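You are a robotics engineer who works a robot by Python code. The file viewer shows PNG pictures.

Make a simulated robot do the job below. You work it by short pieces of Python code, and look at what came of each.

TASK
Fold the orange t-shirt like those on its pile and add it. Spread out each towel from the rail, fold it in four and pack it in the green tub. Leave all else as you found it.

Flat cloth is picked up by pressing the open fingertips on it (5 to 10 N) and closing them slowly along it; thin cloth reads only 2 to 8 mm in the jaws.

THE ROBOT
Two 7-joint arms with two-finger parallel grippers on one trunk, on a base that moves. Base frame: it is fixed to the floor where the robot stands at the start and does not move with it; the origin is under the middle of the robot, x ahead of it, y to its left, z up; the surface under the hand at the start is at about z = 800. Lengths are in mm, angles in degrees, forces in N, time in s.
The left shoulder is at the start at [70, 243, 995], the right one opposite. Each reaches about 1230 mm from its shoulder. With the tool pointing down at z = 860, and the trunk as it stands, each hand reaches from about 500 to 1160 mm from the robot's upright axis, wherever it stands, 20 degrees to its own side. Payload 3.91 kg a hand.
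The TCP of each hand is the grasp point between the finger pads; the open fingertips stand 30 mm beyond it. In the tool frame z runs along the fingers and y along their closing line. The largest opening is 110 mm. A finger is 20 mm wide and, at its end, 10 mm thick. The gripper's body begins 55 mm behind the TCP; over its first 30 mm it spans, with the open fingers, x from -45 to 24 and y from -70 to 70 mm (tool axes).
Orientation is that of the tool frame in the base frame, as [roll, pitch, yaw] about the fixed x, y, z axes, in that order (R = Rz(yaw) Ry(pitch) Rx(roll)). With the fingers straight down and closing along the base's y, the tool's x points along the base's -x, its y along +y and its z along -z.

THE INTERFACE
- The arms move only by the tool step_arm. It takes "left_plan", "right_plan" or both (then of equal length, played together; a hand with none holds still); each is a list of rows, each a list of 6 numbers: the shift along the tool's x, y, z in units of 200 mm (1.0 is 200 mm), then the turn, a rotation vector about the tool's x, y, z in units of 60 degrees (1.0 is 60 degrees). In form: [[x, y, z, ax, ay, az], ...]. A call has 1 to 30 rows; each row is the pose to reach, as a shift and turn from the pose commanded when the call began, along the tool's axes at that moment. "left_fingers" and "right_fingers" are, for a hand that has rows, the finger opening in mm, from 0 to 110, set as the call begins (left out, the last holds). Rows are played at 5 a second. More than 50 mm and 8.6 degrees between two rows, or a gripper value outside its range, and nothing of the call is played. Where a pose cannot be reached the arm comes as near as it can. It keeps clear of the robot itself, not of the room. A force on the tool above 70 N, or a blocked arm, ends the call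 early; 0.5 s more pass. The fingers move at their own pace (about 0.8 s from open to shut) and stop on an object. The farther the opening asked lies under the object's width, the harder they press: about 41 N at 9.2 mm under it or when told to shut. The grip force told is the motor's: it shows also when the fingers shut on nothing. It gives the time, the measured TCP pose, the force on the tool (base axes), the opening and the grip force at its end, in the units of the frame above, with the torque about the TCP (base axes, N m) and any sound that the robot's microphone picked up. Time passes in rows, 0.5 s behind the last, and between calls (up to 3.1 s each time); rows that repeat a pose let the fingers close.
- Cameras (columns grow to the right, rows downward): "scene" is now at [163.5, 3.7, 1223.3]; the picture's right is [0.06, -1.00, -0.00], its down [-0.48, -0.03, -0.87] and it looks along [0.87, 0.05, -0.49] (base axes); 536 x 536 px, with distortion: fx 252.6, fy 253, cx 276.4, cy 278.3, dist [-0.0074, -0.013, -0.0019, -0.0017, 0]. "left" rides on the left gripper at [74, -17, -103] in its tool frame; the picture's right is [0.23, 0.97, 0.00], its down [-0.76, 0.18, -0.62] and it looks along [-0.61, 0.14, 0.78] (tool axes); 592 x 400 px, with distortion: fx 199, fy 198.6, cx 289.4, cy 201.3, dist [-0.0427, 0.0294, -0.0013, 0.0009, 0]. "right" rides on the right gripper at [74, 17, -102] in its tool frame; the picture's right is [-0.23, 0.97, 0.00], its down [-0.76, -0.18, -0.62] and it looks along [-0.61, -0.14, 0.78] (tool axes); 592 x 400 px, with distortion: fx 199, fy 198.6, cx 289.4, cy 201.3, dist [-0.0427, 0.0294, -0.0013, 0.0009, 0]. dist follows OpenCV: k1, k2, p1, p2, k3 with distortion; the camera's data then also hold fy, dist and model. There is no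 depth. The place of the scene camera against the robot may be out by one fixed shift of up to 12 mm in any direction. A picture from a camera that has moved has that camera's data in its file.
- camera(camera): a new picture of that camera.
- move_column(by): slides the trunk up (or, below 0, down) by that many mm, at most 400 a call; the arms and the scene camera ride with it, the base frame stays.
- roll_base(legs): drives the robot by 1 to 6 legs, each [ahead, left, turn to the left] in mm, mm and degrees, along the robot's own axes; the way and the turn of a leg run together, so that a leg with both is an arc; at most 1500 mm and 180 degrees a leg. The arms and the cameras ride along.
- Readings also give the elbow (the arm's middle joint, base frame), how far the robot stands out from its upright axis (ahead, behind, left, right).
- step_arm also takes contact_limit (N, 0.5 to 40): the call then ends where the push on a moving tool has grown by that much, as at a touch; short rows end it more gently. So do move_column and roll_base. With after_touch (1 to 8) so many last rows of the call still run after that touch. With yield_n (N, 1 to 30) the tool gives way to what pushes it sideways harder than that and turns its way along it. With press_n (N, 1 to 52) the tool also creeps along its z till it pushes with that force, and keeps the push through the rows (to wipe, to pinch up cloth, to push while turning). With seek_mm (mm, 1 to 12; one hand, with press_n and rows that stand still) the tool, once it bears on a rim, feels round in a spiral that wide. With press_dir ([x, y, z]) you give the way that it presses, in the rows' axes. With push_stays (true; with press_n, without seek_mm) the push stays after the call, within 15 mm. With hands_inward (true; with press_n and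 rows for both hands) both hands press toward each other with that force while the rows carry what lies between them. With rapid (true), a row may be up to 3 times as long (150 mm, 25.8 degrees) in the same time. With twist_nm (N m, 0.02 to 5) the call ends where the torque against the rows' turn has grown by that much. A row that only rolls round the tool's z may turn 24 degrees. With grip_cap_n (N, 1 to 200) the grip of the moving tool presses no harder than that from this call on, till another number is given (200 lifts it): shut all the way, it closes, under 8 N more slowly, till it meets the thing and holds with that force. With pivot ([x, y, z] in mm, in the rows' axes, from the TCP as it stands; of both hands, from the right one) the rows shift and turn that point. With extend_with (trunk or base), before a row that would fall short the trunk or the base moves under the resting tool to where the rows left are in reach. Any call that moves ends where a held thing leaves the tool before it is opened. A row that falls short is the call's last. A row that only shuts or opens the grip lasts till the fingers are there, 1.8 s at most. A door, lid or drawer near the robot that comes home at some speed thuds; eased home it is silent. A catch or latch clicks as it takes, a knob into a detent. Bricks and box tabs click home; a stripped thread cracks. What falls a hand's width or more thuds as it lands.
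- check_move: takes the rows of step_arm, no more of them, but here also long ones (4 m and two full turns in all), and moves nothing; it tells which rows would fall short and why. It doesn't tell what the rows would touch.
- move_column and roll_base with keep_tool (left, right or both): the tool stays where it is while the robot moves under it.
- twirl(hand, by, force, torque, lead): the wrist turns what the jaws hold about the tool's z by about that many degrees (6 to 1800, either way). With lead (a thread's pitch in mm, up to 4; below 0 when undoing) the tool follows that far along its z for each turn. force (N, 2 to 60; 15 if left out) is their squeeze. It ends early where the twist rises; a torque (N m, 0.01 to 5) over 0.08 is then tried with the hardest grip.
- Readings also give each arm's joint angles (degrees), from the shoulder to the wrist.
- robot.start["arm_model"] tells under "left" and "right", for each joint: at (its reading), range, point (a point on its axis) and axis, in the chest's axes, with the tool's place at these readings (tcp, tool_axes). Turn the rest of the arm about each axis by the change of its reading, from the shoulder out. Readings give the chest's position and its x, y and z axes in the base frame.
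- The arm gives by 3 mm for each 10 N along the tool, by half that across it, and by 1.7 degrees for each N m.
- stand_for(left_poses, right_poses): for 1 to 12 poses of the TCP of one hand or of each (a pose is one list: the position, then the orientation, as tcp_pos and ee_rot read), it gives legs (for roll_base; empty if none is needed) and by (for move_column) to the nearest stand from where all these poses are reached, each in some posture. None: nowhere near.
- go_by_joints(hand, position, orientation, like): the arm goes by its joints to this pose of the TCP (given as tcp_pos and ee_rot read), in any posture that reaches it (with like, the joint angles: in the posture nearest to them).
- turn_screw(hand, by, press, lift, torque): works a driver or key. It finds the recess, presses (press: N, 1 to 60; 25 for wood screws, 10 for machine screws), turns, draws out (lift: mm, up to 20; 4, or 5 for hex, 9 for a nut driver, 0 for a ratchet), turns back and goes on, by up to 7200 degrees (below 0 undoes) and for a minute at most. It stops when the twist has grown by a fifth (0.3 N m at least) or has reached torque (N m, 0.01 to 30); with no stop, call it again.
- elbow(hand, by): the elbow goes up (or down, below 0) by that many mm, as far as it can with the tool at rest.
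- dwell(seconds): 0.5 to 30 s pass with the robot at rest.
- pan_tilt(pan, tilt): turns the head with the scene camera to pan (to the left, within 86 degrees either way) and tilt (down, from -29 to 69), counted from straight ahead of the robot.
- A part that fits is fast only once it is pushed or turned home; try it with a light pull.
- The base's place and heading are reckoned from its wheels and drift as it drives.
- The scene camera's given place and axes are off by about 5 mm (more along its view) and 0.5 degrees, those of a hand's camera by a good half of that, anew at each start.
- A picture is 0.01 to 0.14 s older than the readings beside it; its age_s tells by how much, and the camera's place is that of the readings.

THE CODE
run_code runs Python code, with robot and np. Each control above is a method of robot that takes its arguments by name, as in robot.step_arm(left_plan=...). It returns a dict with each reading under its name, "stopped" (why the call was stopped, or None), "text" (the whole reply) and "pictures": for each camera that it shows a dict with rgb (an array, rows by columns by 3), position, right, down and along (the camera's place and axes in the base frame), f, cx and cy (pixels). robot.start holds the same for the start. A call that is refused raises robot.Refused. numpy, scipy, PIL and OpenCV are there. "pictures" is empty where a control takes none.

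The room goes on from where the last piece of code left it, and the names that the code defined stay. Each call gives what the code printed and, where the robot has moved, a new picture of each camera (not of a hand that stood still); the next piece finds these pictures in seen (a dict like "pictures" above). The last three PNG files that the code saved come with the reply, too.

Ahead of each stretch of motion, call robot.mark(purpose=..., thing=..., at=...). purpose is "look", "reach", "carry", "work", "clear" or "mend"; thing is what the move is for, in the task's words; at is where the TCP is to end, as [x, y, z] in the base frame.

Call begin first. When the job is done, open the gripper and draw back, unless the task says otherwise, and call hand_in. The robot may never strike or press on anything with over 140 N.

Request:
begin()

```text
The code runs in /workdir/runs/start0.
time_s: 0.0
left_tcp_pos: [638.7, 59.8, 1250.9]
left_ee_rot: [-180.0, 0.0, 180.0]
left_wrist_force: [0.0, 0.0, 0.0]
left_ft_torque: [0.0, 0.0, 0.0]
left_gripper_width: 110.0
left_grip_force: 0.1
left_joint angles: [139.1, 31.4, -103.6, 97.8, -47.7, 97.7, -115.7]
left_elbow: [391.0, 493.0, 1352.0]
right_tcp_pos: [618.6, -408.0, 1253.2]
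right_ee_rot: [-180.0, -0.1, 179.9]
right_wrist_force: [0.0, 0.0, 0.0]
right_ft_torque: [0.0, 0.0, 0.0]
right_gripper_width: 110.0
right_grip_force: 0.1
right_joint angles: [-12.0, 130.8, 36.0, 100.5, -47.0, 98.3, -148.5]
right_elbow: [176.0, -638.0, 1350.0]
trunk travel left (down, up): [-440.0, 500.0]
robot x, y, heading: [1.5, 0.6, -0.1]
stands out: [700.0, 270.0, 580.0, 740.0]
chest position: [7.3, -1.9, 994.2]
chest axes: [[1.0, 0.0003, -0.0074], [-0.0002, 1.0, 0.0019], [0.0074, -0.0019, 1.0]]
head pan, tilt: [3.2, 28.6]
at 0 s; pictures: scene, right, left
```

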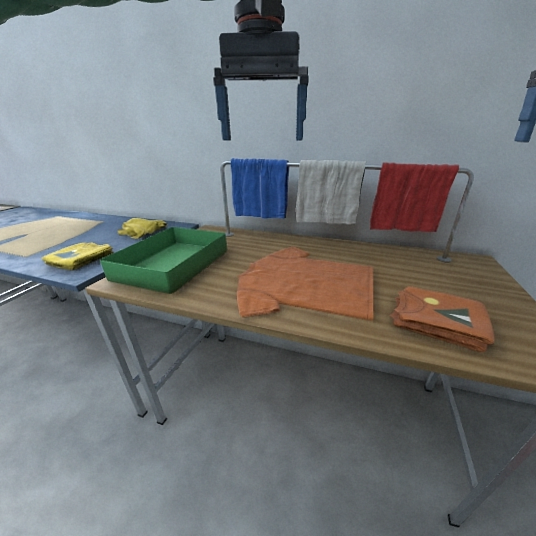

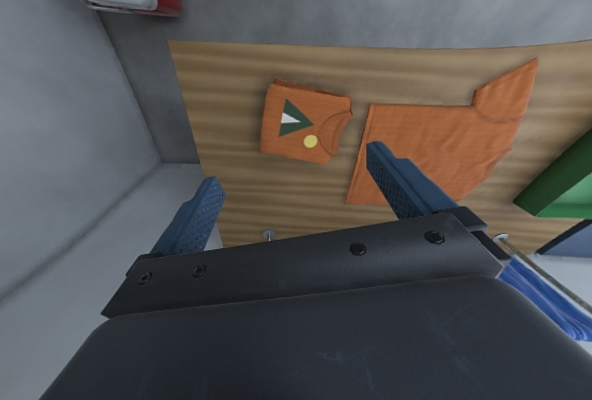

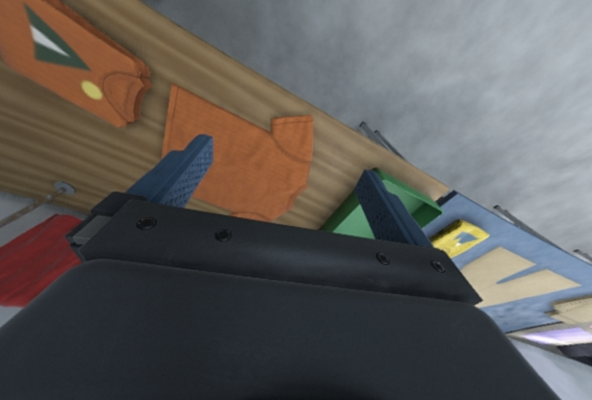

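```python
import cv2, os
from PIL import Image
from scipy.spatial.transform import Rotation as Rot
print(robot.start.keys())
for k,v in robot.start['pictures'].items():
    print(k,{a:(b if a!='rgb' else b.shape) for a,b in v.items()})
print(robot.start['arm_model'])
print(robot.start['text'])
def save(img,name,box=None,s=3):
    im=Image.fromarray(np.asarray(img).astype(np.uint8))
    if box: im=im.crop(box)
    im=im.resize((int(im.width*s),int(im.height*s)),Image.LANCZOS); im.save(name)
P=robot.start['pictures']
save(P['scene']['rgb'],'a.png',(70,130,536,400),3)
save(P['right']['rgb'],'b.png',(230,30,560,230),4)
save(P['left']['rgb'],'c.png',(0,0,460,260),3)
```

```text
dict_keys(['stopped', 'text', 'time_s', 'left_tcp_pos', 'left_ee_rot', 'left_wrist_force', 'left_ft_torque', 'left_gripper_width', 'left_grip_force', 'left_joint angles', 'left_elbow', 'right_tcp_pos', 'right_ee_rot', 'right_wrist_force', 'right_ft_torque', 'right_gripper_width', 'right_grip_force', 'right_joint angles', 'right_elbow', 'trunk travel left (down, up)', 'robot x, y, heading', 'stands out', 'chest position', 'chest axes', 'head pan, tilt', 'pictures', 'arm_model'])
scene {'position': array([ 163.5,    3.7, 1223.3]), 'right': array([ 0.0563, -0.9984, -0.0023]), 'down': array([-0.4847, -0.0253, -0.8743]), 'along': array([ 0.8729,  0.0503, -0.4853]), 'f': 252.6, 'cx': 276.4, 'cy': 278.3, 'fy': 253.0, 'dist': array([-0.0074, -0.013 , -0.0019, -0.0017,  0.    ]), 'model': 'radial', 'age_s': 0.036, 'rgb': (536, 536, 3)}
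right {'position': array([ 544.5, -390. , 1355.8]), 'right': array([ 2.282e-01,  9.736e-01, -4.000e-04]), 'down': array([ 0.7622, -0.1784,  0.6224]), 'along': array([ 0.6059, -0.1423, -0.7827]), 'f': 199.0, 'cx': 289.4, 'cy': 201.3, 'fy': 198.6, 'dist': array([-0.0427,  0.0294, -0.0013,  0.0009,  0.    ]), 'model': 'radial', 'age_s': 0.027, 'rgb': (400, 592, 3)}
left {'position': array([ 565.1,   41. , 1353.1]), 'right': array([-2.281e-01,  9.736e-01, -4.000e-04]), 'down': array([0.7613, 0.1786, 0.6233]), 'along': array([ 0.607 ,  0.1418, -0.782 ]), 'f': 199.0, 'cx': 289.4, 'cy': 201.3, 'fy': 198.6, 'dist': array([-0.0427,  0.0294, -0.0013,  0.0009,  0.    ]), 'model': 'radial', 'age_s': 0.031, 'rgb': (400, 592, 3)}
{'left': {'at': [139.08, 31.36, -103.61, 97.83, -47.71, 97.71, -115.66], 'range': [[-66.0, 170.0], [-23.0, 147.0], [-147.0, 147.0], [2.0, 144.0], [-164.0, 164.0], [-115.0, 115.0], [-172.0, 172.0]], 'point': [[62.7, 157.7, 0.9], [62.7, 244.3, 0.7], [152.6, 329.0, 105.9], [381.4, 495.7, 360.1], [472.5, 368.0, 407.9], [617.5, 64.9, 456.4], [618.3, 64.8, 401.4]], 'axis': [[0.0, -1.0, 0.0019], [-0.7605, 0.0012, 0.6494], [-0.5545, -0.5216, -0.6484], [0.6596, 0.1995, -0.7246], [-0.4271, 0.8929, -0.1429], [0.9014, 0.4329, 0.0112], [-0.0139, 0.0032, 0.9999]], 'slides': [False, False, False, False, False, False, False], 'tcp': [620.2, 64.3, 266.4], 'tool_axes': [[-0.9999, 0.0, -0.0139], [0.0001, 1.0, -0.0032], [0.0139, -0.0032, -0.9999]]}, 'right': {'at': [-11.95, 130.78, 36.01, 100.48, -47.02, 98.26, -148.54], 'range': [[-66.0, 170.0], [-23.0, 147.0], [-147.0, 147.0], [2.0, 144.0], [-164.0, 164.0], [-115.0, 115.0], [-172.0, 172.0]], 'point': [[62.7, -154.0, 1.5], [62.7, -240.7, 1.6], [83.8, -363.3, 105.7], [166.0, -635.3, 358.6], [311.4, -577.9, 408.3], [597.6, -402.9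, 460.1], [598.3, -403.1, 405.1]], 'axis': [[0.0, -1.0, 0.0019], [-0.9798, 0.0004, 0.1999], [0.1306, -0.7561, 0.6413], [-0.4536, 0.5296, 0.7168], [0.8432, 0.5155, 0.1526], [-0.5204, 0.8539, -0.0091], [0.0125, -0.0031, -0.9999]], 'slides': [False, False, False, False, False, False, False], 'tcp': [600.0, -403.5, 270.1], 'tool_axes': [[-0.9999, 0.0016, -0.0125], [0.0017, 1.0, -0.003], [0.0125, -0.0031, -0.9999]]}}
time_s: 0.0
left_tcp_pos: [638.7, 59.8, 1250.9]
left_ee_rot: [-180.0, 0.0, 180.0]
left_wrist_force: [0.0, 0.0, 0.0]
left_ft_torque: [0.0, 0.0, 0.0]
left_gripper_width: 110.0
left_grip_force: 0.1
left_joint angles: [139.1, 31.4, -103.6, 97.8, -47.7, 97.7, -115.7]
left_elbow: [391.0, 493.0, 1352.0]
right_tcp_pos: [618.6, -408.0, 1253.2]
right_ee_rot: [-180.0, -0.1, 179.9]
right_wrist_force: [0.0, 0.0, 0.0]
right_ft_torque: [0.0, 0.0, 0.0]
right_gripper_width: 110.0
right_grip_force: 0.1
right_joint angles: [-12.0, 130.8, 36.0, 100.5, -47.0, 98.3, -148.5]
right_elbow: [176.0, -638.0, 1350.0]
trunk travel left (down, up): [-440.0, 500.0]
robot x, y, heading: [1.5, 0.6, -0.1]
stands out: [700.0, 270.0, 580.0, 740.0]
chest position: [7.3, -1.9, 994.2]
chest axes: [[1.0, 0.0003, -0.0074], [-0.0002, 1.0, 0.0019], [0.0074, -0.0019, 1.0]]
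head pan, tilt: [3.2, 28.6]
at 0 s; pictures: a.png, b.png, c.png
```

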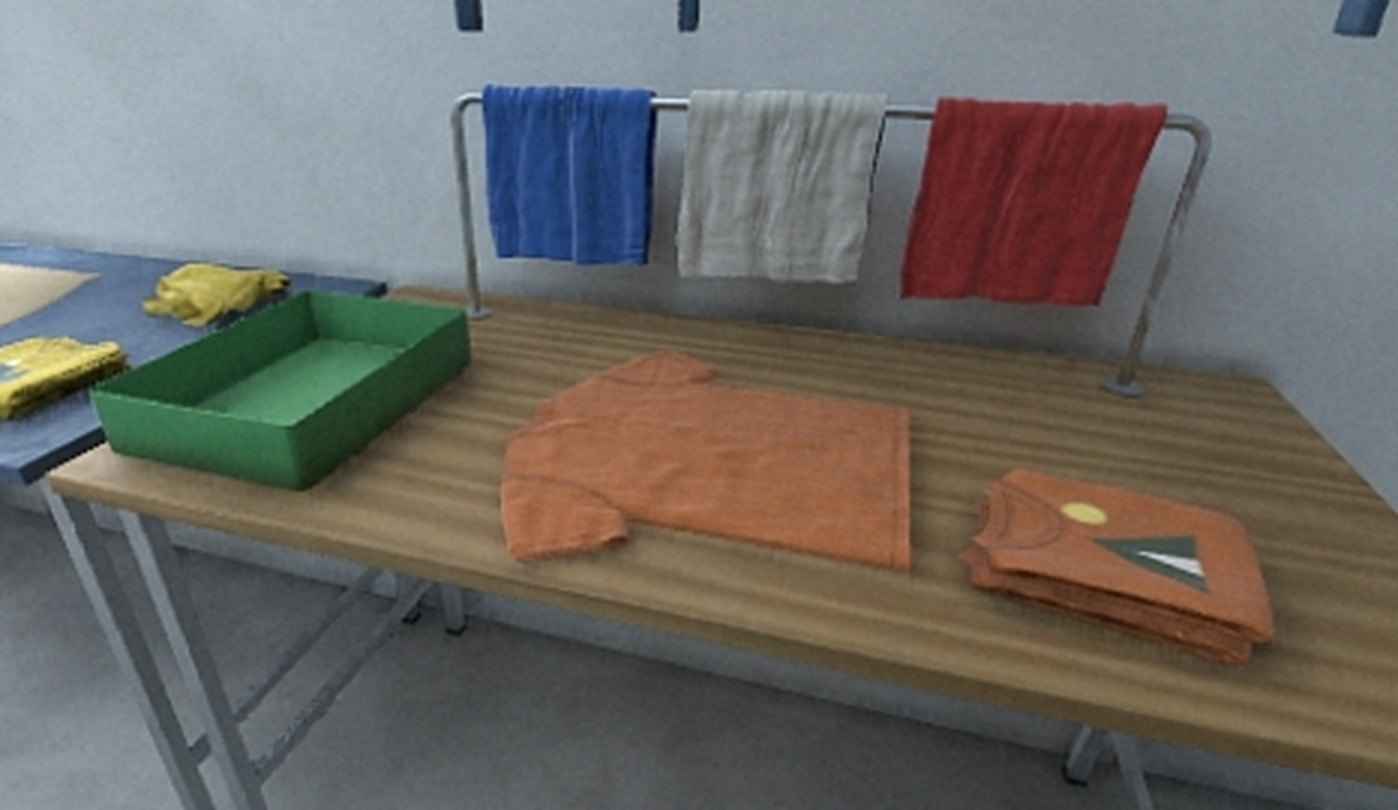

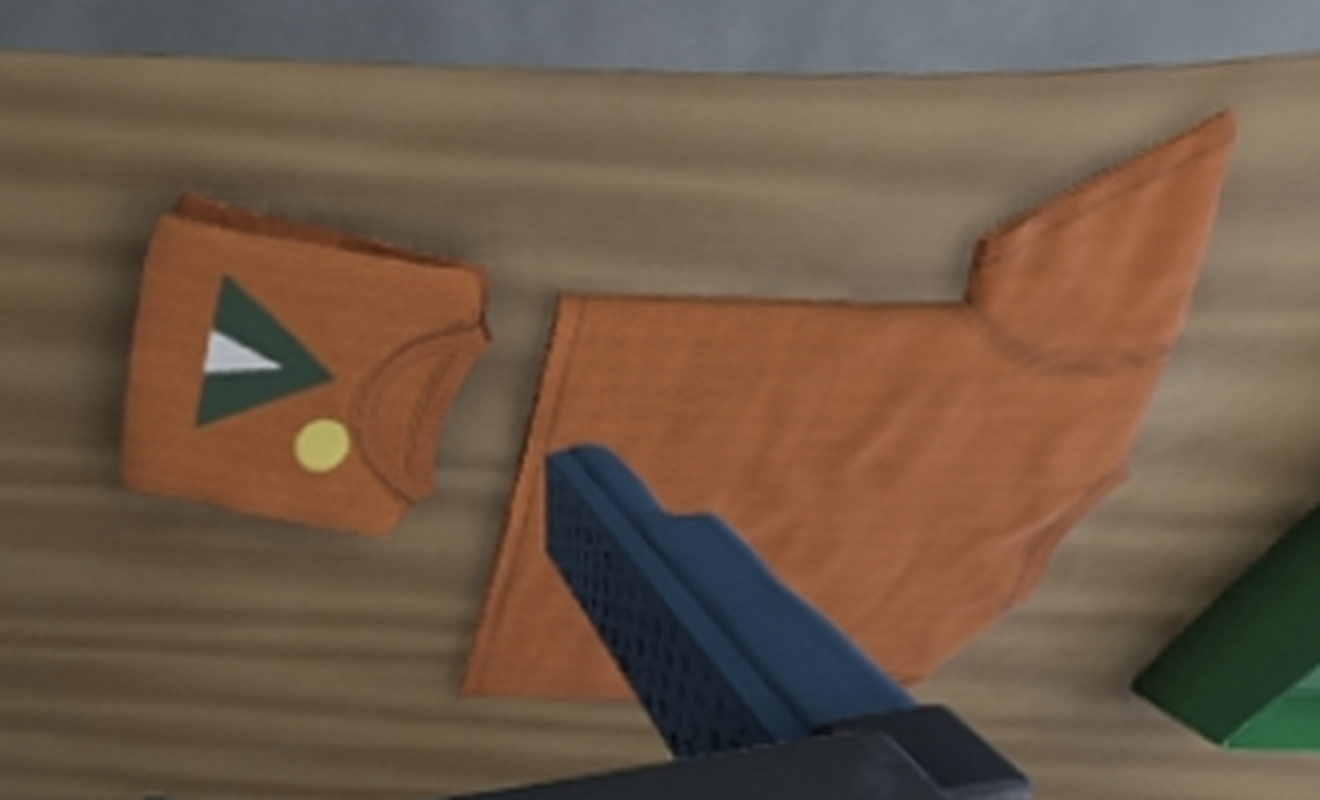

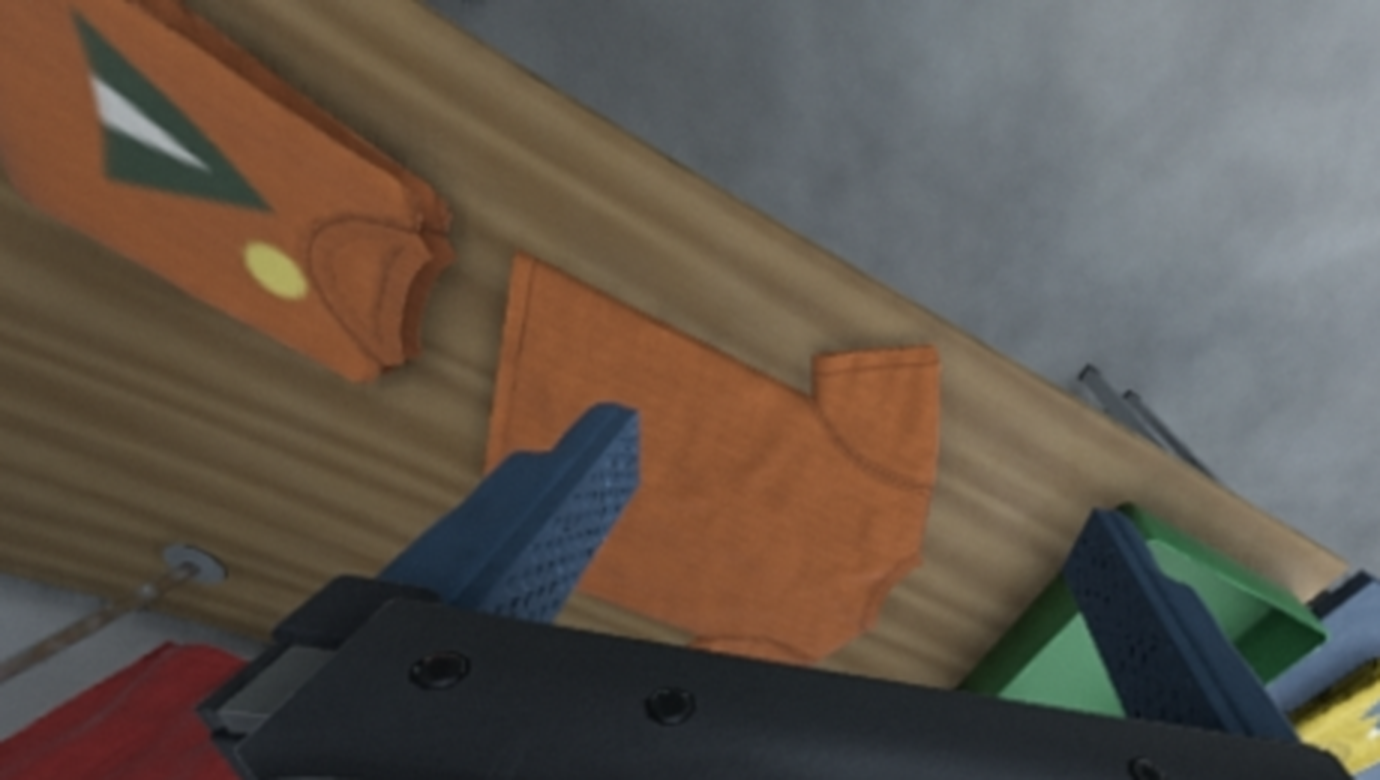

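```python
def Kof(p): return np.array([[p['f'],0,p['cx']],[0,p.get('fy',p['f']),p['cy']],[0,0,1.]])
def Rof(p): return np.array([p['right'],p['down'],p['along']])
def proj(p,X):
    X=np.asarray(X,float).reshape(-1,3)
    c=(X-p['position'])@Rof(p).T
    x=c[:,0]/c[:,2]; y=c[:,1]/c[:,2]
    k1,k2,p1,p2,k3=p['dist']; r2=x*x+y*y
    rad=1+k1*r2+k2*r2*r2+k3*r2**3
    xd=x*rad+2*p1*x*y+p2*(r2+2*x*x); yd=y*rad+p1*(r2+2*y*y)+2*p2*x*y
    uv=np.stack([p['f']*xd+p['cx'],p['fy']*yd+p['cy']],1)
    uv[(c[:,2]<=1)|(r2>4.5)]=-1e4
    return uv
def ray(p,uv):
    n=cv2.undistortPointsIter(np.array(uv,float).reshape(-1,1,2),Kof(p),np.array(p['dist'],float),None,None,(3,100,1e-9)).reshape(-1,2)
    d=np.c_[n,np.ones(len(n))]@Rof(p)
    return d/np.linalg.norm(d,axis=1,keepdims=True)
def onz(p,uv,z):
    d=ray(p,uv); t=(z-p['position'][2])/d[:,2]
    return p['position']+d*t[:,None]
def tri(*obs):
    A=np.zeros((3,3)); b=np.zeros(3); L=[]
    for p,uv in obs:
        d=ray(p,uv)[0]; M=np.eye(3)-np.outer(d,d); A+=M; b+=M@p['position']; L.append((M,p['position']))
    X=np.linalg.solve(A,b)
    return X.round(1),[round(float(np.linalg.norm(M@(X-o))),1) for M,o in L]
def ortho(p,z,xr,yr,s=1.0,grid=50,name=None,pts=None):
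    # top view: up = +x, left = +y
    xs=np.arange(xr[1],xr[0],-1/s); ys=np.arange(yr[1],yr[0],-1/s)
    XX,YY=np.meshgrid(xs,ys,indexing='ij')
    uv=proj(p,np.stack([XX.ravel(),YY.ravel(),np.full(XX.size,z)],1)).astype(np.float32)
    im=cv2.remap(np.ascontiguousarray(p['rgb']),uv[:,0].reshape(XX.shape),uv[:,1].reshape(XX.shape),cv2.INTER_CUBIC)
    if grid:
        ov=im.copy()
        for x in range(int(np.ceil(xr[0]/grid)*grid),int(xr[1]),grid):
            r=int((xr[1]-x)*s); cv2.line(ov,(0,r),(im.shape[1],r),(255,255,255),1)
        for y in range(int(np.ceil(yr[0]/grid)*grid),int(yr[1]),grid):
            c=int((yr[1]-y)*s); cv2.line(ov,(c,0),(c,im.shape[0]),(255,255,255),1)
        im=cv2.addWeighted(ov,0.25,im,0.75,0)
        for x in range(int(np.ceil(xr[0]/grid)*grid),int(xr[1]),grid):
            cv2.putText(im,str(x),(0,int((xr[1]-x)*s)),0,0.4,(255,255,0),1)
        for y in range(int(np.ceil(yr[0]/grid)*grid),int(yr[1]),grid):
            cv2.putText(im,str(y),(int((yr[1]-y)*s)-12,12),0,0.4,(255,255,0),1)
    if pts is not None:
        for q in pts: cv2.circle(im,(int((yr[1]-q[1])*s),int((xr[1]-q[0])*s)),4,(0,255,255),1)
    if name: Image.fromarray(im).save(name)
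    return im
S,Rc,Lc=P['scene'],P['right'],P['left']
def a(u,v): return (70+u/3-.33,130+v/3-.33)
def b(u,v): return (230+u/4-.37,30+v/4-.37)
def c(u,v): return (u/3-.33,v/3-.33)
print('hem near',tri((S,a(909,570)),(Rc,b(560,294)),(Lc,c(516,254))))
print('hem far',tri((S,a(909,409)),(Rc,b(461,694))))
print('sleeve near tip',tri((S,a(515,561)),(Rc,b(1231,109)),(Lc,c(936,346))))
print('sleeve near in',tri((S,a(627,540)),(Rc,b(977,243)),(Lc,c(814,357))))
print('sun',tri((S,a(1085,513)),(Rc,b(323,445)),(Lc,c(275,271))))
print('tri apex',tri((S,a(1094,541)),(Rc,b(335,377)),(Lc,c(273,211))))
print('foot R',tri((S,a(1122,387)),(Lc,c(195,565))))
ortho(S,800,(400,1350),(-850,850),0.9,100,'a.png');ortho(Rc,800,(400,1100),(-750,450),1.2,50,'b.png');ortho(Lc,800,(400,1100),(-750,450),1.2,50,'c.png');
```

```text
hem near (array([ 702.9, -218.6,  807.3]), [0.8, 1.4, 1.0])
hem far (array([1016.3, -301.6,  812.3]), [1.7, 1.7])
sleeve near tip (array([697. , 129.6, 807.1]), [1.1, 3.0, 3.2])
sleeve near in (array([730.7,  29. , 808.2]), [1.5, 3.1, 3.6])
sun (array([ 752.2, -383. ,  839.5]), [1.3, 3.2, 2.0])
tri apex (array([ 709.8, -369. ,  839.3]), [2.8, 3.6, 1.3])
foot R (array([1108.2, -609.6,  805.9]), [0.5, 0.5])
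at 0 s; pictures: a.png, b.png, c.png
```

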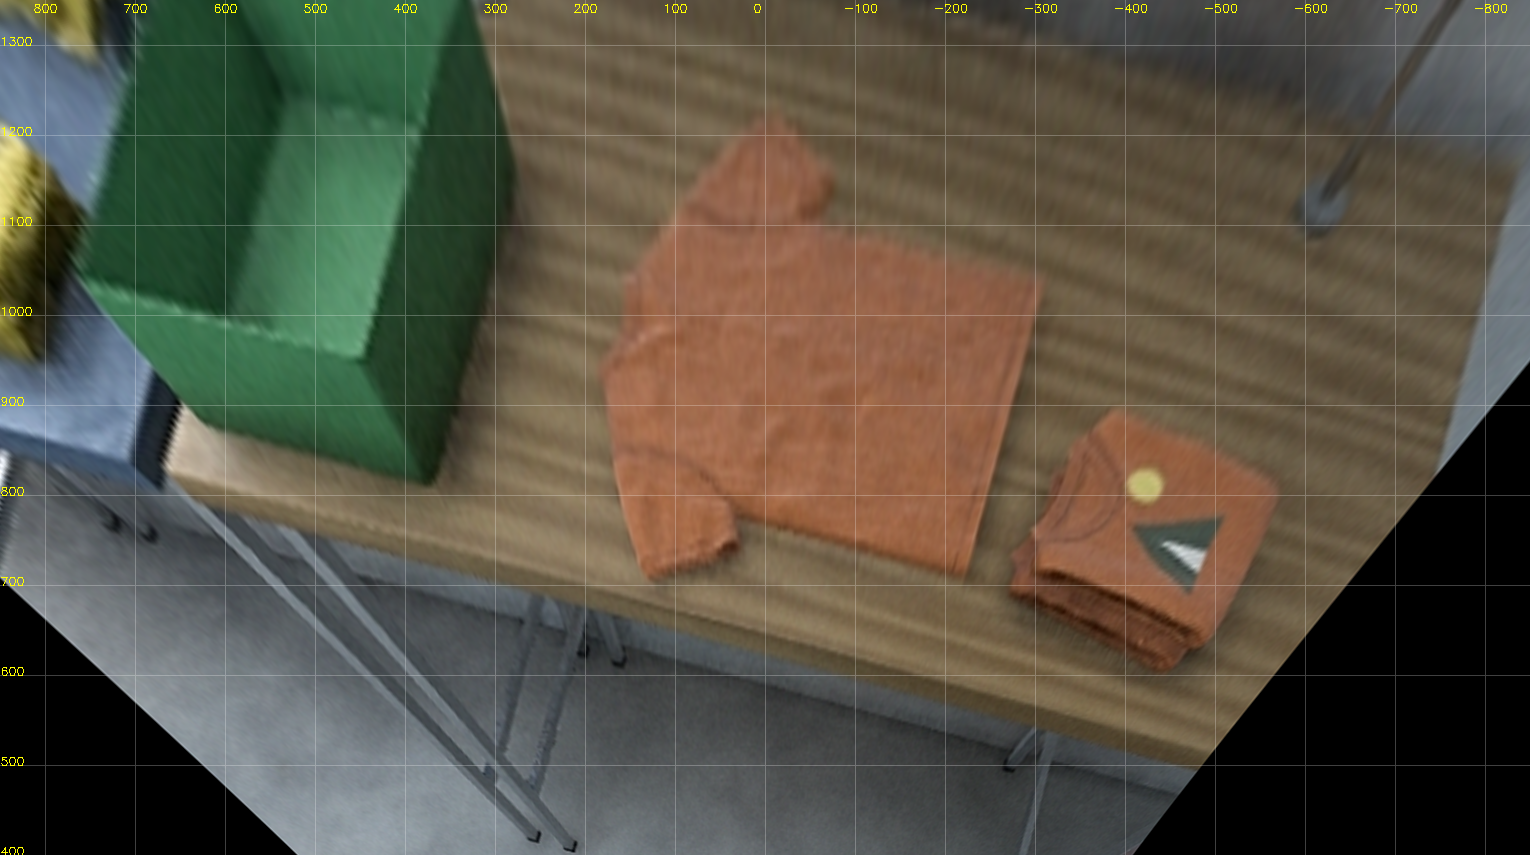

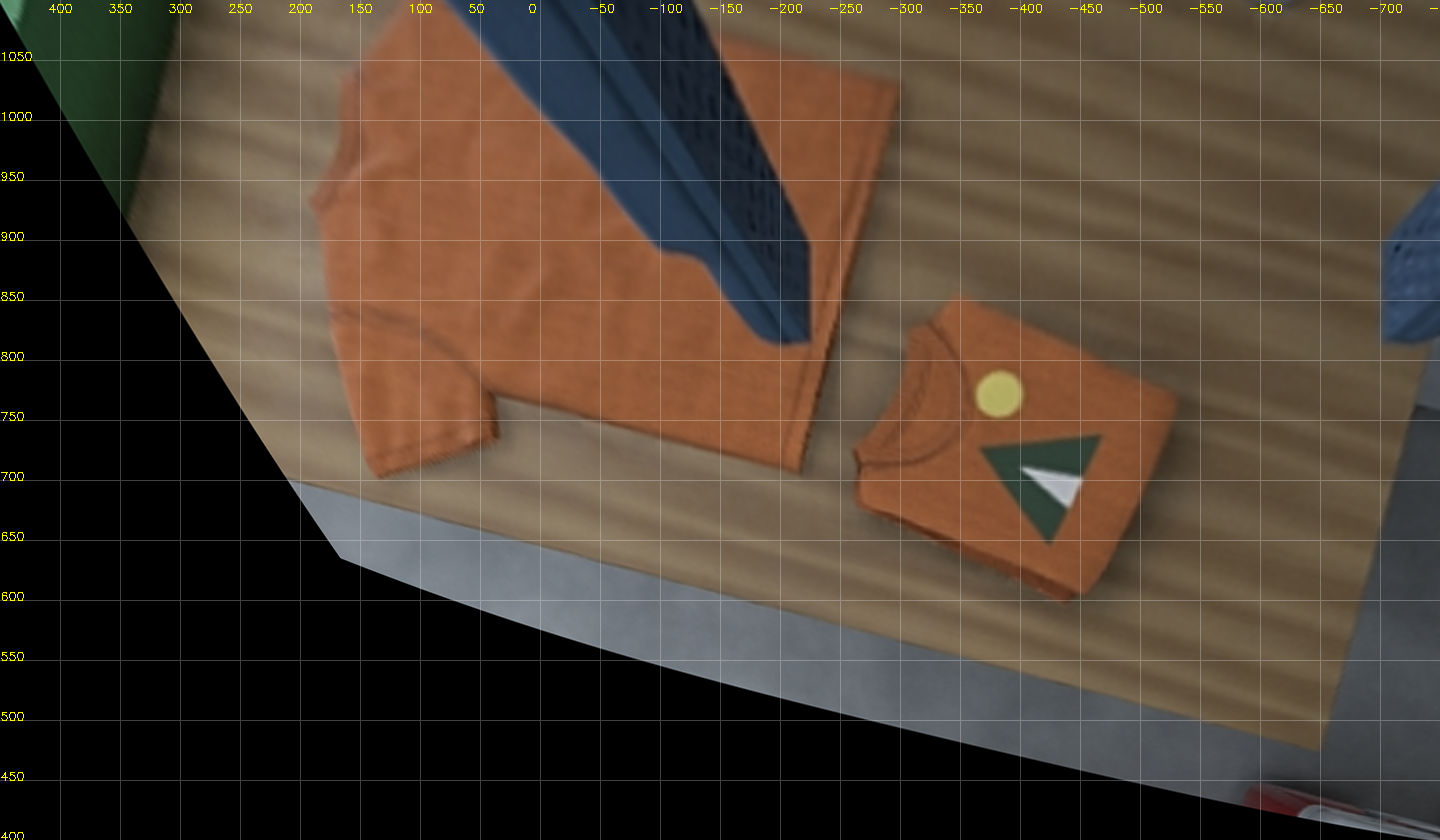

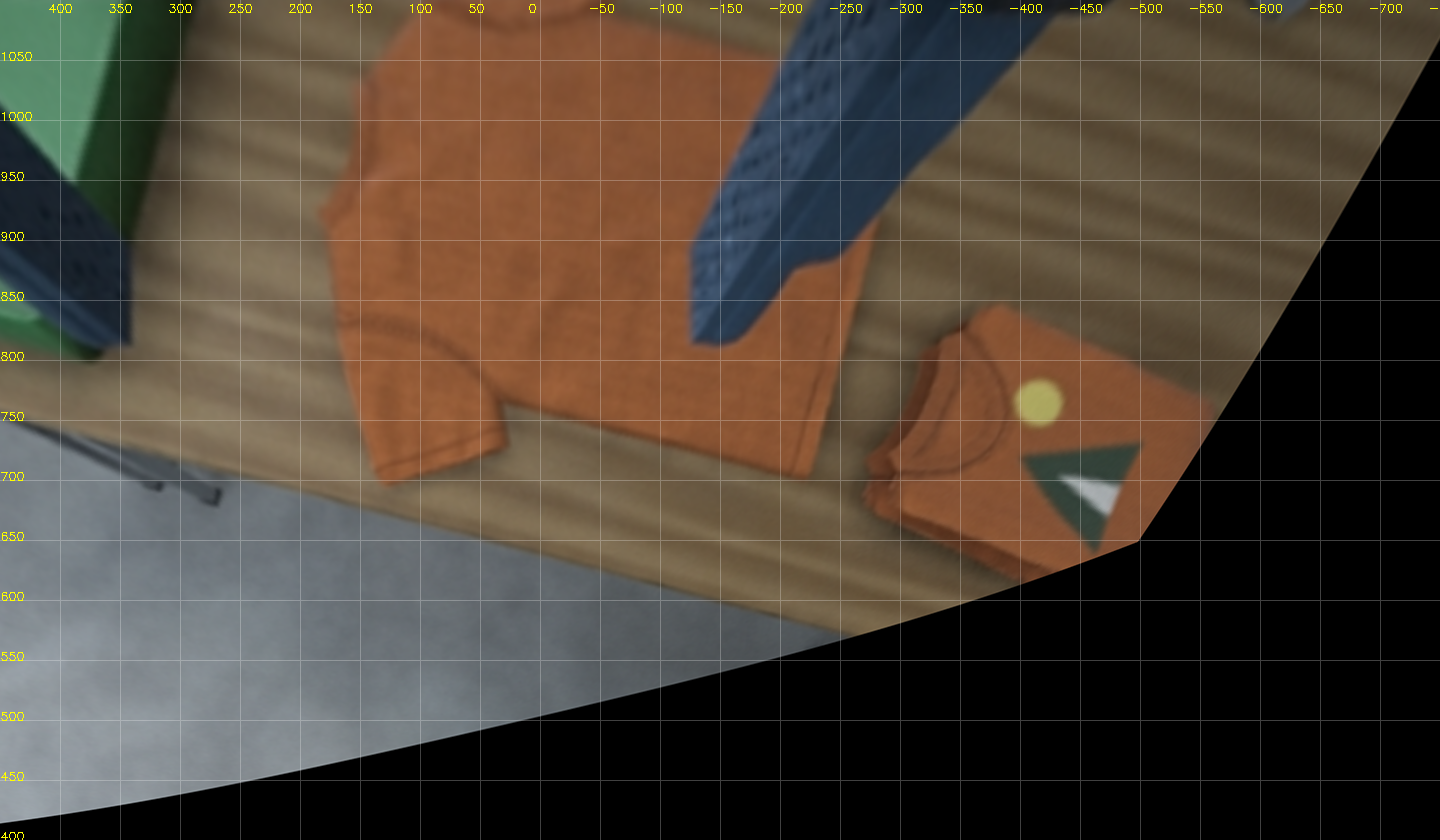

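```python
def snap(cam,n=6):
    ps=[robot.camera(camera=cam)['pictures'][cam] for i in range(n)]
    p=dict(ps[-1]); p['rgb']=np.mean([q['rgb'].astype(float) for q in ps],0).round().astype(np.uint8); return p
S=snap('scene',8); Rc=snap('right',6)
e=onz(Rc,[(168,41),(330,47),(470,48.5),(555,44)],803); print(e)
TH=-np.arctan(np.polyfit(e[:,1],e[:,0],1)[0]); print(np.degrees(TH))
def Rz(d): return Rot.from_euler('z',d,degrees=True).as_matrix()
TH=-14.6; RT=Rz(TH)
def T2B(p): return np.asarray(p,float)@RT.T
def B2T(p): return np.asarray(p,float)@RT
def tcam(p):
    q=dict(p)
    for k in ('position','right','down','along'): q[k]=B2T(p[k])
    return q
St,Rt,Lt=tcam(S),tcam(Rc),tcam(Lc)
def onu(p,uv,u):
    d=ray(p,uv); t=(u-p['position'][0])/d[:,0]
    return p['position']+d*t[:,None]
print('feet',onz(St,[a(1122,387),a(478,314)],805))
print('rail',onu(St,[a(470,98),a(670,104),a(905,112),a(1185,122)],1232).round())
for n,pts in dict(blue=[(484,87),(654,91),(497,258),(647,264)],white=[(691,91),(888,94),(679,275),(857,282)],red=[(938,98),(1168,106),(902,297),(1100,305)]).items():
    print(n,onu(St,[a(*q) for q in pts],1222).round())
print('tub bottom',onz(St,[a(111,450),a(302,490),a(471,361)],803).round())
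for z in (880,890,900): print('tub top',z,onz(St,[a(92,391),a(295,428),a(468,309),a(302,292)],z).round())
save(S['rgb'],'a.png',(210,145,490,275),5)
save(S['rgb'],'b.png',(380,275,510,360),9)
ortho(Rt,838,(620,950),(-400,-50),3,50,'c.png');
```

```text
[[ 477.44496899 -646.57663414  803.        ]
 [ 567.80635008 -303.68917584  803.        ]
 [ 644.67107658   -5.99301284  803.        ]
 [ 687.13657484  152.27170459  803.        ]]
-14.676702645257102
feet [[1227.37337861 -310.58376761  805.        ]
 [1230.69629317  638.0764141   805.        ]]
rail [[1232.  618. 1131.]
 [1232.  320. 1130.]
 [1232.   20. 1129.]
 [1232. -286. 1130.]]
blue [[1222.  589. 1147.]
 [1222.  340. 1146.]
 [1222.  590.  904.]
 [1222.  346.  915.]]
white [[1222.  290. 1147.]
 [1222.   44. 1150.]
 [1222.  297.  903.]
 [1222.   47.  915.]]
red [[1222.  -15. 1147.]
 [1222. -261. 1146.]
 [1222.  -14.  900.]
 [1222. -253.  914.]]
tub bottom [[ 692.  826.  803.]
 [ 688.  563.  803.]
 [1051.  557.  803.]]
tub top 880 [[ 688.  815.  880.]
 [ 684.  548.  880.]
 [1053.  554.  880.]
 [1048.  824.  880.]]
tub top 890 [[ 673.  793.  890.]
 [ 668.  534.  890.]
 [1027.  540.  890.]
 [1022.  801.  890.]]
tub top 900 [[ 657.  770.  900.]
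 [ 653.  519.  900.]
 [1001.  525.  900.]
 [ 996.  779.  900.]]
at 0 s; pictures: a.png, b.png, c.png
```

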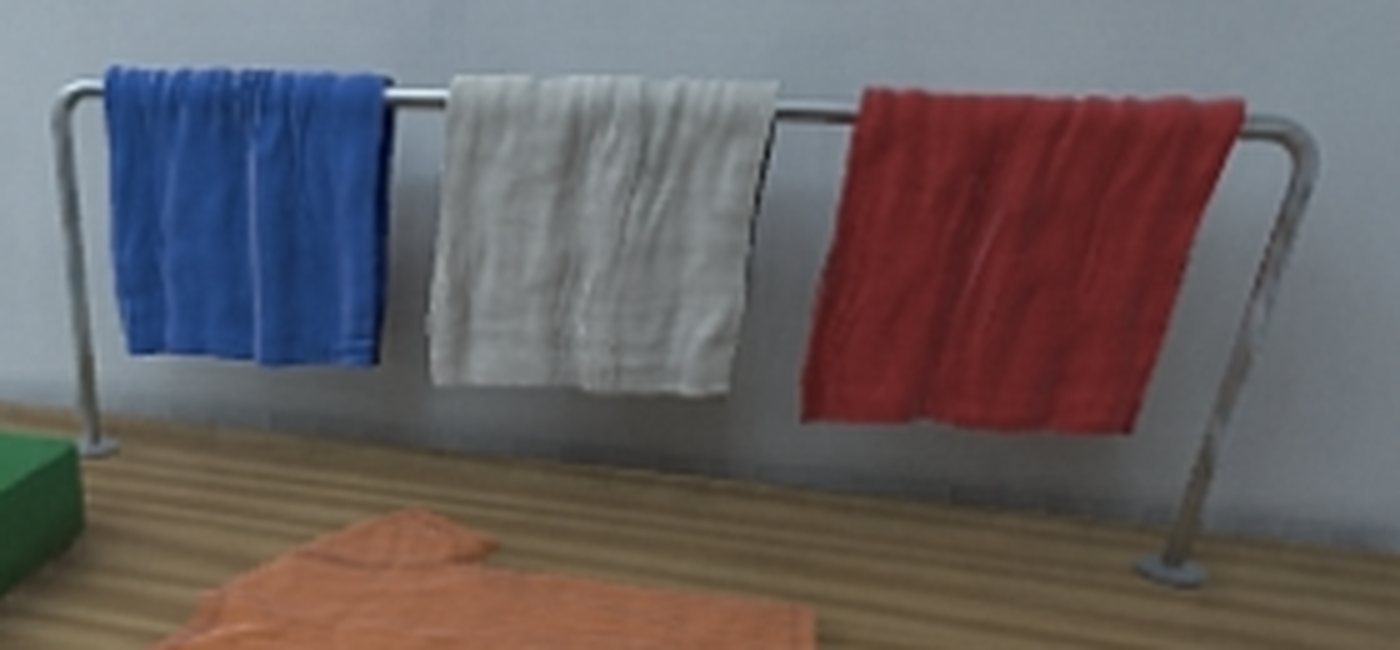

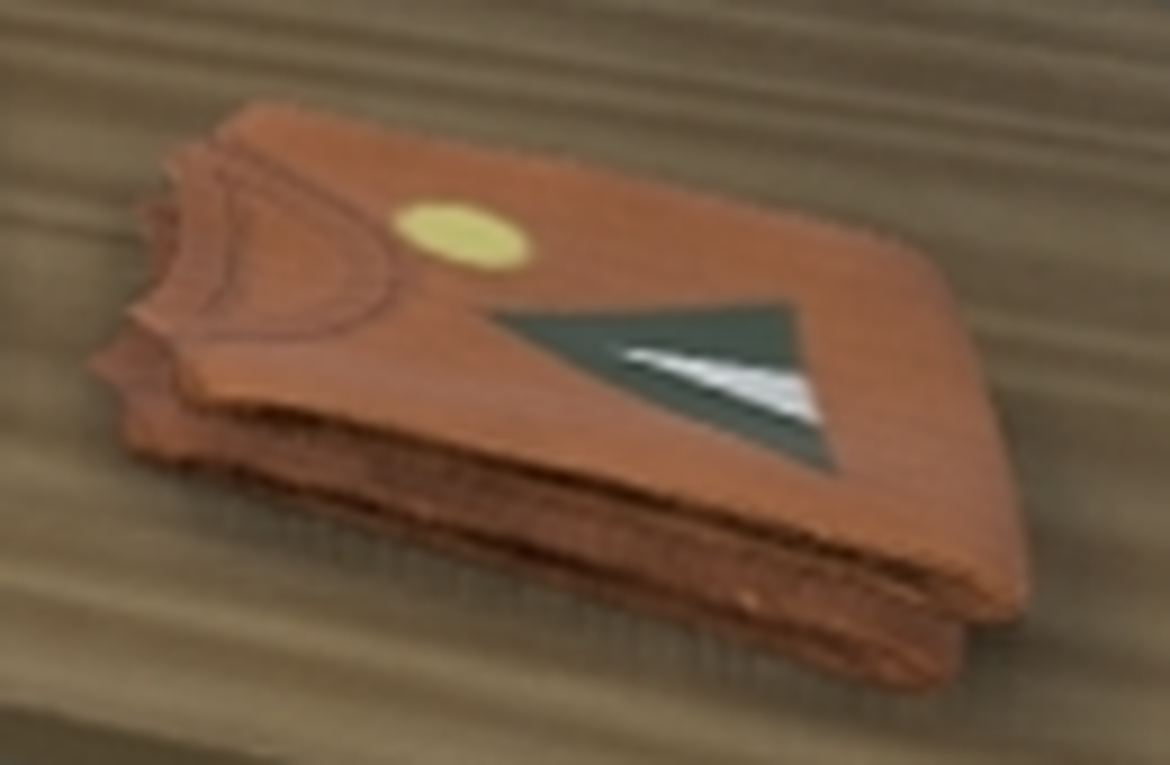

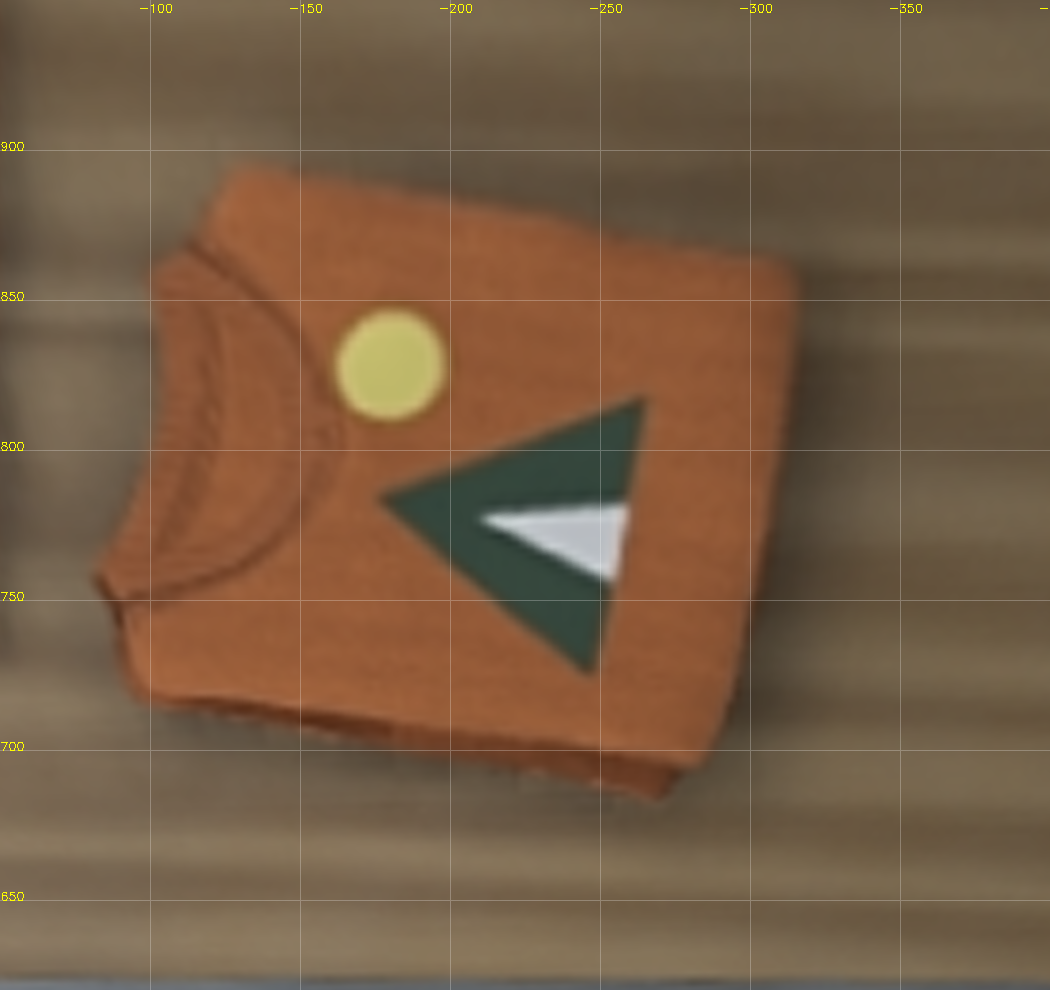

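```python
from scipy.optimize import least_squares
AM=robot.start['arm_model']
def fk(h,q,full=False):
    m=AM[h]; R=np.eye(3); t=np.zeros(3); pts=[]
    for i in range(7):
        ax=np.array(m['axis'][i]); ax=ax/np.linalg.norm(ax); p=np.array(m['point'][i])
        pts.append(R@p+t)
        Ri=Rot.from_rotvec(ax*np.radians(q[i]-m['at'][i])).as_matrix()
        t=t+R@(p-Ri@p); R=R@Ri
    P_=R@np.array(m['tcp'])+t; Rt_=R@np.array(m['tool_axes']).T
    return (P_,Rt_,np.array(pts)) if full else (P_,Rt_)
def ik(h,p,R,q0,w=0.02):
    lo,hi=np.array(AM[h]['range']).T; lo=lo+3; hi=hi-3
    q0=np.clip(q0,lo+.1,hi-.1)
    def f(q):
        a_,b_=fk(h,q); return np.r_[a_-p,300*Rot.from_matrix(b_@R.T).as_rotvec(),w*(q-q0)]
    r=least_squares(f,q0,bounds=(lo,hi),max_nfev=60)
    return r.x,np.linalg.norm(r.fun[:3]),np.degrees(np.linalg.norm(r.fun[3:6])/300)
def ori(phi,lean=0,az=0):
    # phi: heading of tool x (camera side); fingers point down, leaned by `lean` toward heading az
    x=np.array([np.cos(np.radians(phi)),np.sin(np.radians(phi)),0]); z=np.array([0,0,-1.]); R=np.c_[x,np.cross(z,x),z]
    d=np.array([np.cos(np.radians(az)),np.sin(np.radians(az)),0])
    return Rot.from_rotvec(np.cross(z,d)*np.radians(lean)).as_matrix()@R
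print(fk('left',AM['left']['at']))
tests=[('left',(655,290,835),ori(270)),('left',(655,290,835),ori(180)),('left',(970,290,845),ori(270,35,180)),('left',(1140,290,835),ori(270)),('left',(1140,290,835),ori(180)),
('right',(750,-20,835),ori(90)),('right',(750,-20,835),ori(180)),('right',(880,-20,845),ori(90,35,180)),('right',(1045,-20,835),ori(90)),
('left',(960,-15,835),ori(180,20,180)),('right',(830,-15,835),ori(0,25,0)),('left',(745,-115,880),ori(350,25,-10)),('right',(875,-135,880),ori(170,20,170))]
for u0,v0,dz in [(170,130,100),(170,130,250),(190,130,350)]:
    print(u0,v0,dz)
    ch=np.array([u0+6,v0,994+dz])
    for h,p,R in tests:
        q0=np.array(AM[h]['at']); q0[6]=0
        q,e1,e2=ik(h,np.array(p)-ch,R,q0)
        print('  ',h,p,q.round(),round(e1),round(e2),(fk(h,q,1)[2][3]+ch).round())
```

```text
(array([620.2,  64.3, 266.4]), array([[-9.999e-01,  1.000e-04,  1.390e-02],
       [ 0.000e+00,  1.000e+00, -3.200e-03],
       [-1.390e-02, -3.200e-03, -9.999e-01]]))
170 130 100
   left (655, 290, 835) [ 110.   48. -123.  140.  -94.   69.   -1.] 0 0 [ 609.  753. 1209.]
   left (655, 290, 835) [ 112.   47. -125.  140.  -94.   67.  -91.] 0 0 [ 610.  748. 1221.]
   left (970, 290, 845) [  98.   29. -114.   79.  -54.   97.  -46.] 0 0 [ 724.  610. 1149.]
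   left (1140, 290, 835) [ 100.   23. -118.   67.  -71.   72.  -52.] 0 0 [ 743.  560. 1167.]
   left (1140, 290, 835) [  97.   25. -113.   67.  -75.   75. -141.] 0 0 [ 742.  568. 1149.]
   right (750, -20, 835) [-57. 144.  42. 128. -83.  53. -12.] 0 0 [ 633. -408. 1319.]
   right (750, -20, 835) [ -59.  143.   44.  128.  -84.   55. -101.] 0 0 [ 633. -417. 1307.]
   right (880, -20, 845) [-63. 144.  45. 103. -45.  76. -45.] 60 7 [ 653. -407. 1282.]
   right (1045, -20, 835) [-63. 144.  46.  99. -70.  54. -41.] 83 8 [ 653. -406. 1282.]
   left (960, -15, 835) [  92.    8. -104.   73.  -65.   87. -118.] 0 0 [ 779.  410. 1113.]
   right (830, -15, 835) [ -63.  142.   46.  128. -117.   56.   97.] 0 0 [ 643. -423. 1277.]
   left (745, -115, 880) [ 103.    3. -106.  112. -109.   76.  104.] 0 0 [ 769.  363. 1208.]
   right (875, -135, 880) [ -63.  136.   48.  104.  -57.   76. -127.] 0 0 [ 612. -466. 1262.]
170 130 250
   left (655, 290, 835) [  95.   44. -128.  134. -112.   63.    3.] 0 0 [ 646.  732. 1261.]
   left (655, 290, 835) [ 104.   38. -138.  134. -111.   55.  -83.] 0 0 [ 671.  691. 1324.]
   left (970, 290, 845) [  89.   26. -117.   73.  -58.   90.  -50.] 0 0 [ 738.  584. 1220.]
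   left (1140, 290, 835) [  90.   21. -121.   62.  -74.   64.  -53.] 0 0 [ 756.  535. 1233.]
   left (1140, 290, 835) [  89.   22. -117.   62.  -77.   66. -142.] 0 0 [ 754.  542. 1220.]
   right (750, -20, 835) [-63. 144.  32. 127. -97.  40.  -7.] 58 4 [ 652. -412. 1425.]
   right (750, -20, 835) [-63. 144.  32. 127. -97.  40. -97.] 58 4 [ 652. -412. 1425.]
   right (880, -20, 845) [-63. 144.  34. 108. -47.  59. -49.] 127 14 [ 652. -411. 1426.]
   right (1045, -20, 835) [-63. 144.  35. 103. -74.  38. -39.] 155 12 [ 652. -411. 1427.]
   left (960, -15, 835) [  85.    5. -110.   67.  -69.   80. -122.] 0 0 [ 777.  385. 1185.]
   right (830, -15, 835) [ -63.  144.   31.  127. -132.   40.  108.] 73 5 [ 652. -413. 1425.]
   left (745, -115, 880) [  86.    3. -108.  109. -125.   79.  104.] 0 0 [ 779.  365. 1196.]
   right (875, -135, 880) [ -63.  144.   30.  104.  -53.   55. -134.] 28 3 [ 651. -413. 1424.]
190 130 350
   left (655, 290, 835) [  85.   42. -130.  129. -123.   61.    7.] 0 0 [ 675.  717. 1285.]
   left (655, 290, 835) [  96.   33. -144.  129. -123.   49.  -74.] 0 0 [ 725.  649. 1367.]
   left (970, 290, 845) [  83.   25. -119.   70.  -61.   84.  -52.] 0 0 [ 758.  569. 1265.]
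   left (1140, 290, 835) [  84.   19. -122.   59.  -76.   59.  -53.] 0 0 [ 776.  523. 1278.]
   left (1140, 290, 835) [  83.   20. -119.   59.  -79.   60. -142.] 0 0 [ 772.  529. 1266.]
   right (750, -20, 835) [ -63.  144.   23.  128. -105.   31.   -3.] 126 8 [ 670. -416. 1521.]
   right (750, -20, 835) [ -63.  144.   23.  128. -105.   31.  -93.] 125 8 [ 670. -416. 1521.]
   right (880, -20, 845) [-63. 144.  28. 112. -49.  48. -51.] 179 17 [ 671. -414. 1523.]
   right (1045, -20, 835) [-63. 144.  29. 107. -78.  30. -36.] 209 13 [ 671. -414. 1524.]
   left (960, -15, 835) [  79.    3. -113.   64.  -71.   74. -123.] 0 0 [ 789.  369. 1230.]
   right (830, -15, 835) [ -63.  144.   23.  127. -143.   33.  115.] 140 8 [ 670. -416. 1521.]
   left (745, -115, 880) [  76.    2. -111.  105. -135.   79.  104.] 0 0 [ 781.  363. 1201.]
   right (875, -135, 880) [ -63.  144.   23.  109.  -55.   42. -134.] 82 7 [ 670. -417. 1521.]
at 0 s; pictures: none, as the robot has not moved
```

```python
print('floor/wall right',onz(Rt,[(85,2),(120,78),(163,162),(195,163)],0).round())
print('red thing',onz(Rt,[(90,2),(130,12),(180,15)],0).round())
print('back wall/table', onz(St,[(489,253),(380,241),(205,226)],803).round())
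save(Rc['rgb'],'a.png',(0,0,300,330),3)
ch=np.array([176,130,994+200])
for phi in (90,135,180):
  for tgt in [(750,-30,980),(700,-150,1050),(750,-250,1150)]:
    q0=np.array([105,35,-115,110,-70,75,-40.])
    q,e1,e2=ik('right',np.array(tgt)-ch,ori(phi),q0)
    qa=np.array(AM['right']['at'])
    path=np.array([fk('right',qa+(q-qa)*s)[0]+ch for s in np.linspace(0,1,9)])
    el=np.array([fk('right',qa+(q-qa)*s,1)[2][3]+ch for s in np.linspace(0,1,9)])
    d=path[-1]-path[0]; d/=np.linalg.norm(d); dev=np.linalg.norm(np.cross(path-path[0],d),axis=1).max()
    print(phi,tgt,q.round(),round(e1),'dev',round(dev),'min z',path[:,2].min().round(),'mid',path[4].round(),'el min v',el[:,1].min().round())
```

```text
floor/wall right [[  513. -1221.     0.]
 [  803. -1233.     0.]
 [ 1345. -1187.     0.]
 [ 1348.  -942.     0.]]
red thing [[  511. -1198.     0.]
 [  527. -1033.     0.]
 [  524.  -793.     0.]]
back wall/table [[1356. -514.  803.]
 [1364.  -75.  803.]
 [1319.  829.  803.]]
90 (750, -30, 980) [ 111.   47. -118.  129.  -86.   72.  -13.] 0 dev 304 min z 980.0 mid [ 753. -394. 1098.] el min v -651.0
90 (700, -150, 1050) [ 117.   66. -115.  135.  -82.   82.  -23.] 0 dev 271 min z 1050.0 mid [ 688. -437. 1162.] el min v -652.0
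90 (750, -250, 1150) [ 123.   72. -110.  125.  -75.   94.  -39.] 0 dev 271 min z 1145.0 mid [ 668. -493. 1228.] el min v -652.0
135 (750, -30, 980) [ 110.   48. -117.  129.  -86.   73.  -58.] 0 dev 305 min z 980.0 mid [ 752. -397. 1099.] el min v -651.0
135 (700, -150, 1050) [ 116.   66. -114.  135.  -82.   83.  -68.] 0 dev 271 min z 1050.0 mid [ 687. -438. 1164.] el min v -652.0
135 (750, -250, 1150) [ 121.   73. -108.  125.  -75.   95.  -84.] 0 dev 270 min z 1145.0 mid [ 667. -493. 1230.] el min v -652.0
180 (750, -30, 980) [ 109.   48. -116.  129.  -86.   73. -103.] 0 dev 305 min z 980.0 mid [ 751. -398. 1100.] el min v -651.0
180 (700, -150, 1050) [ 115.   66. -112.  135.  -82.   84. -113.] 0 dev 270 min z 1050.0 mid [ 686. -439. 1165.] el min v -652.0
180 (750, -250, 1150) [ 119.   73. -106.  125.  -76.   95. -128.] 0 dev 269 min z 1145.0 mid [ 667. -493. 1232.] el min v -652.0
at 0 s; pictures: a.png
```

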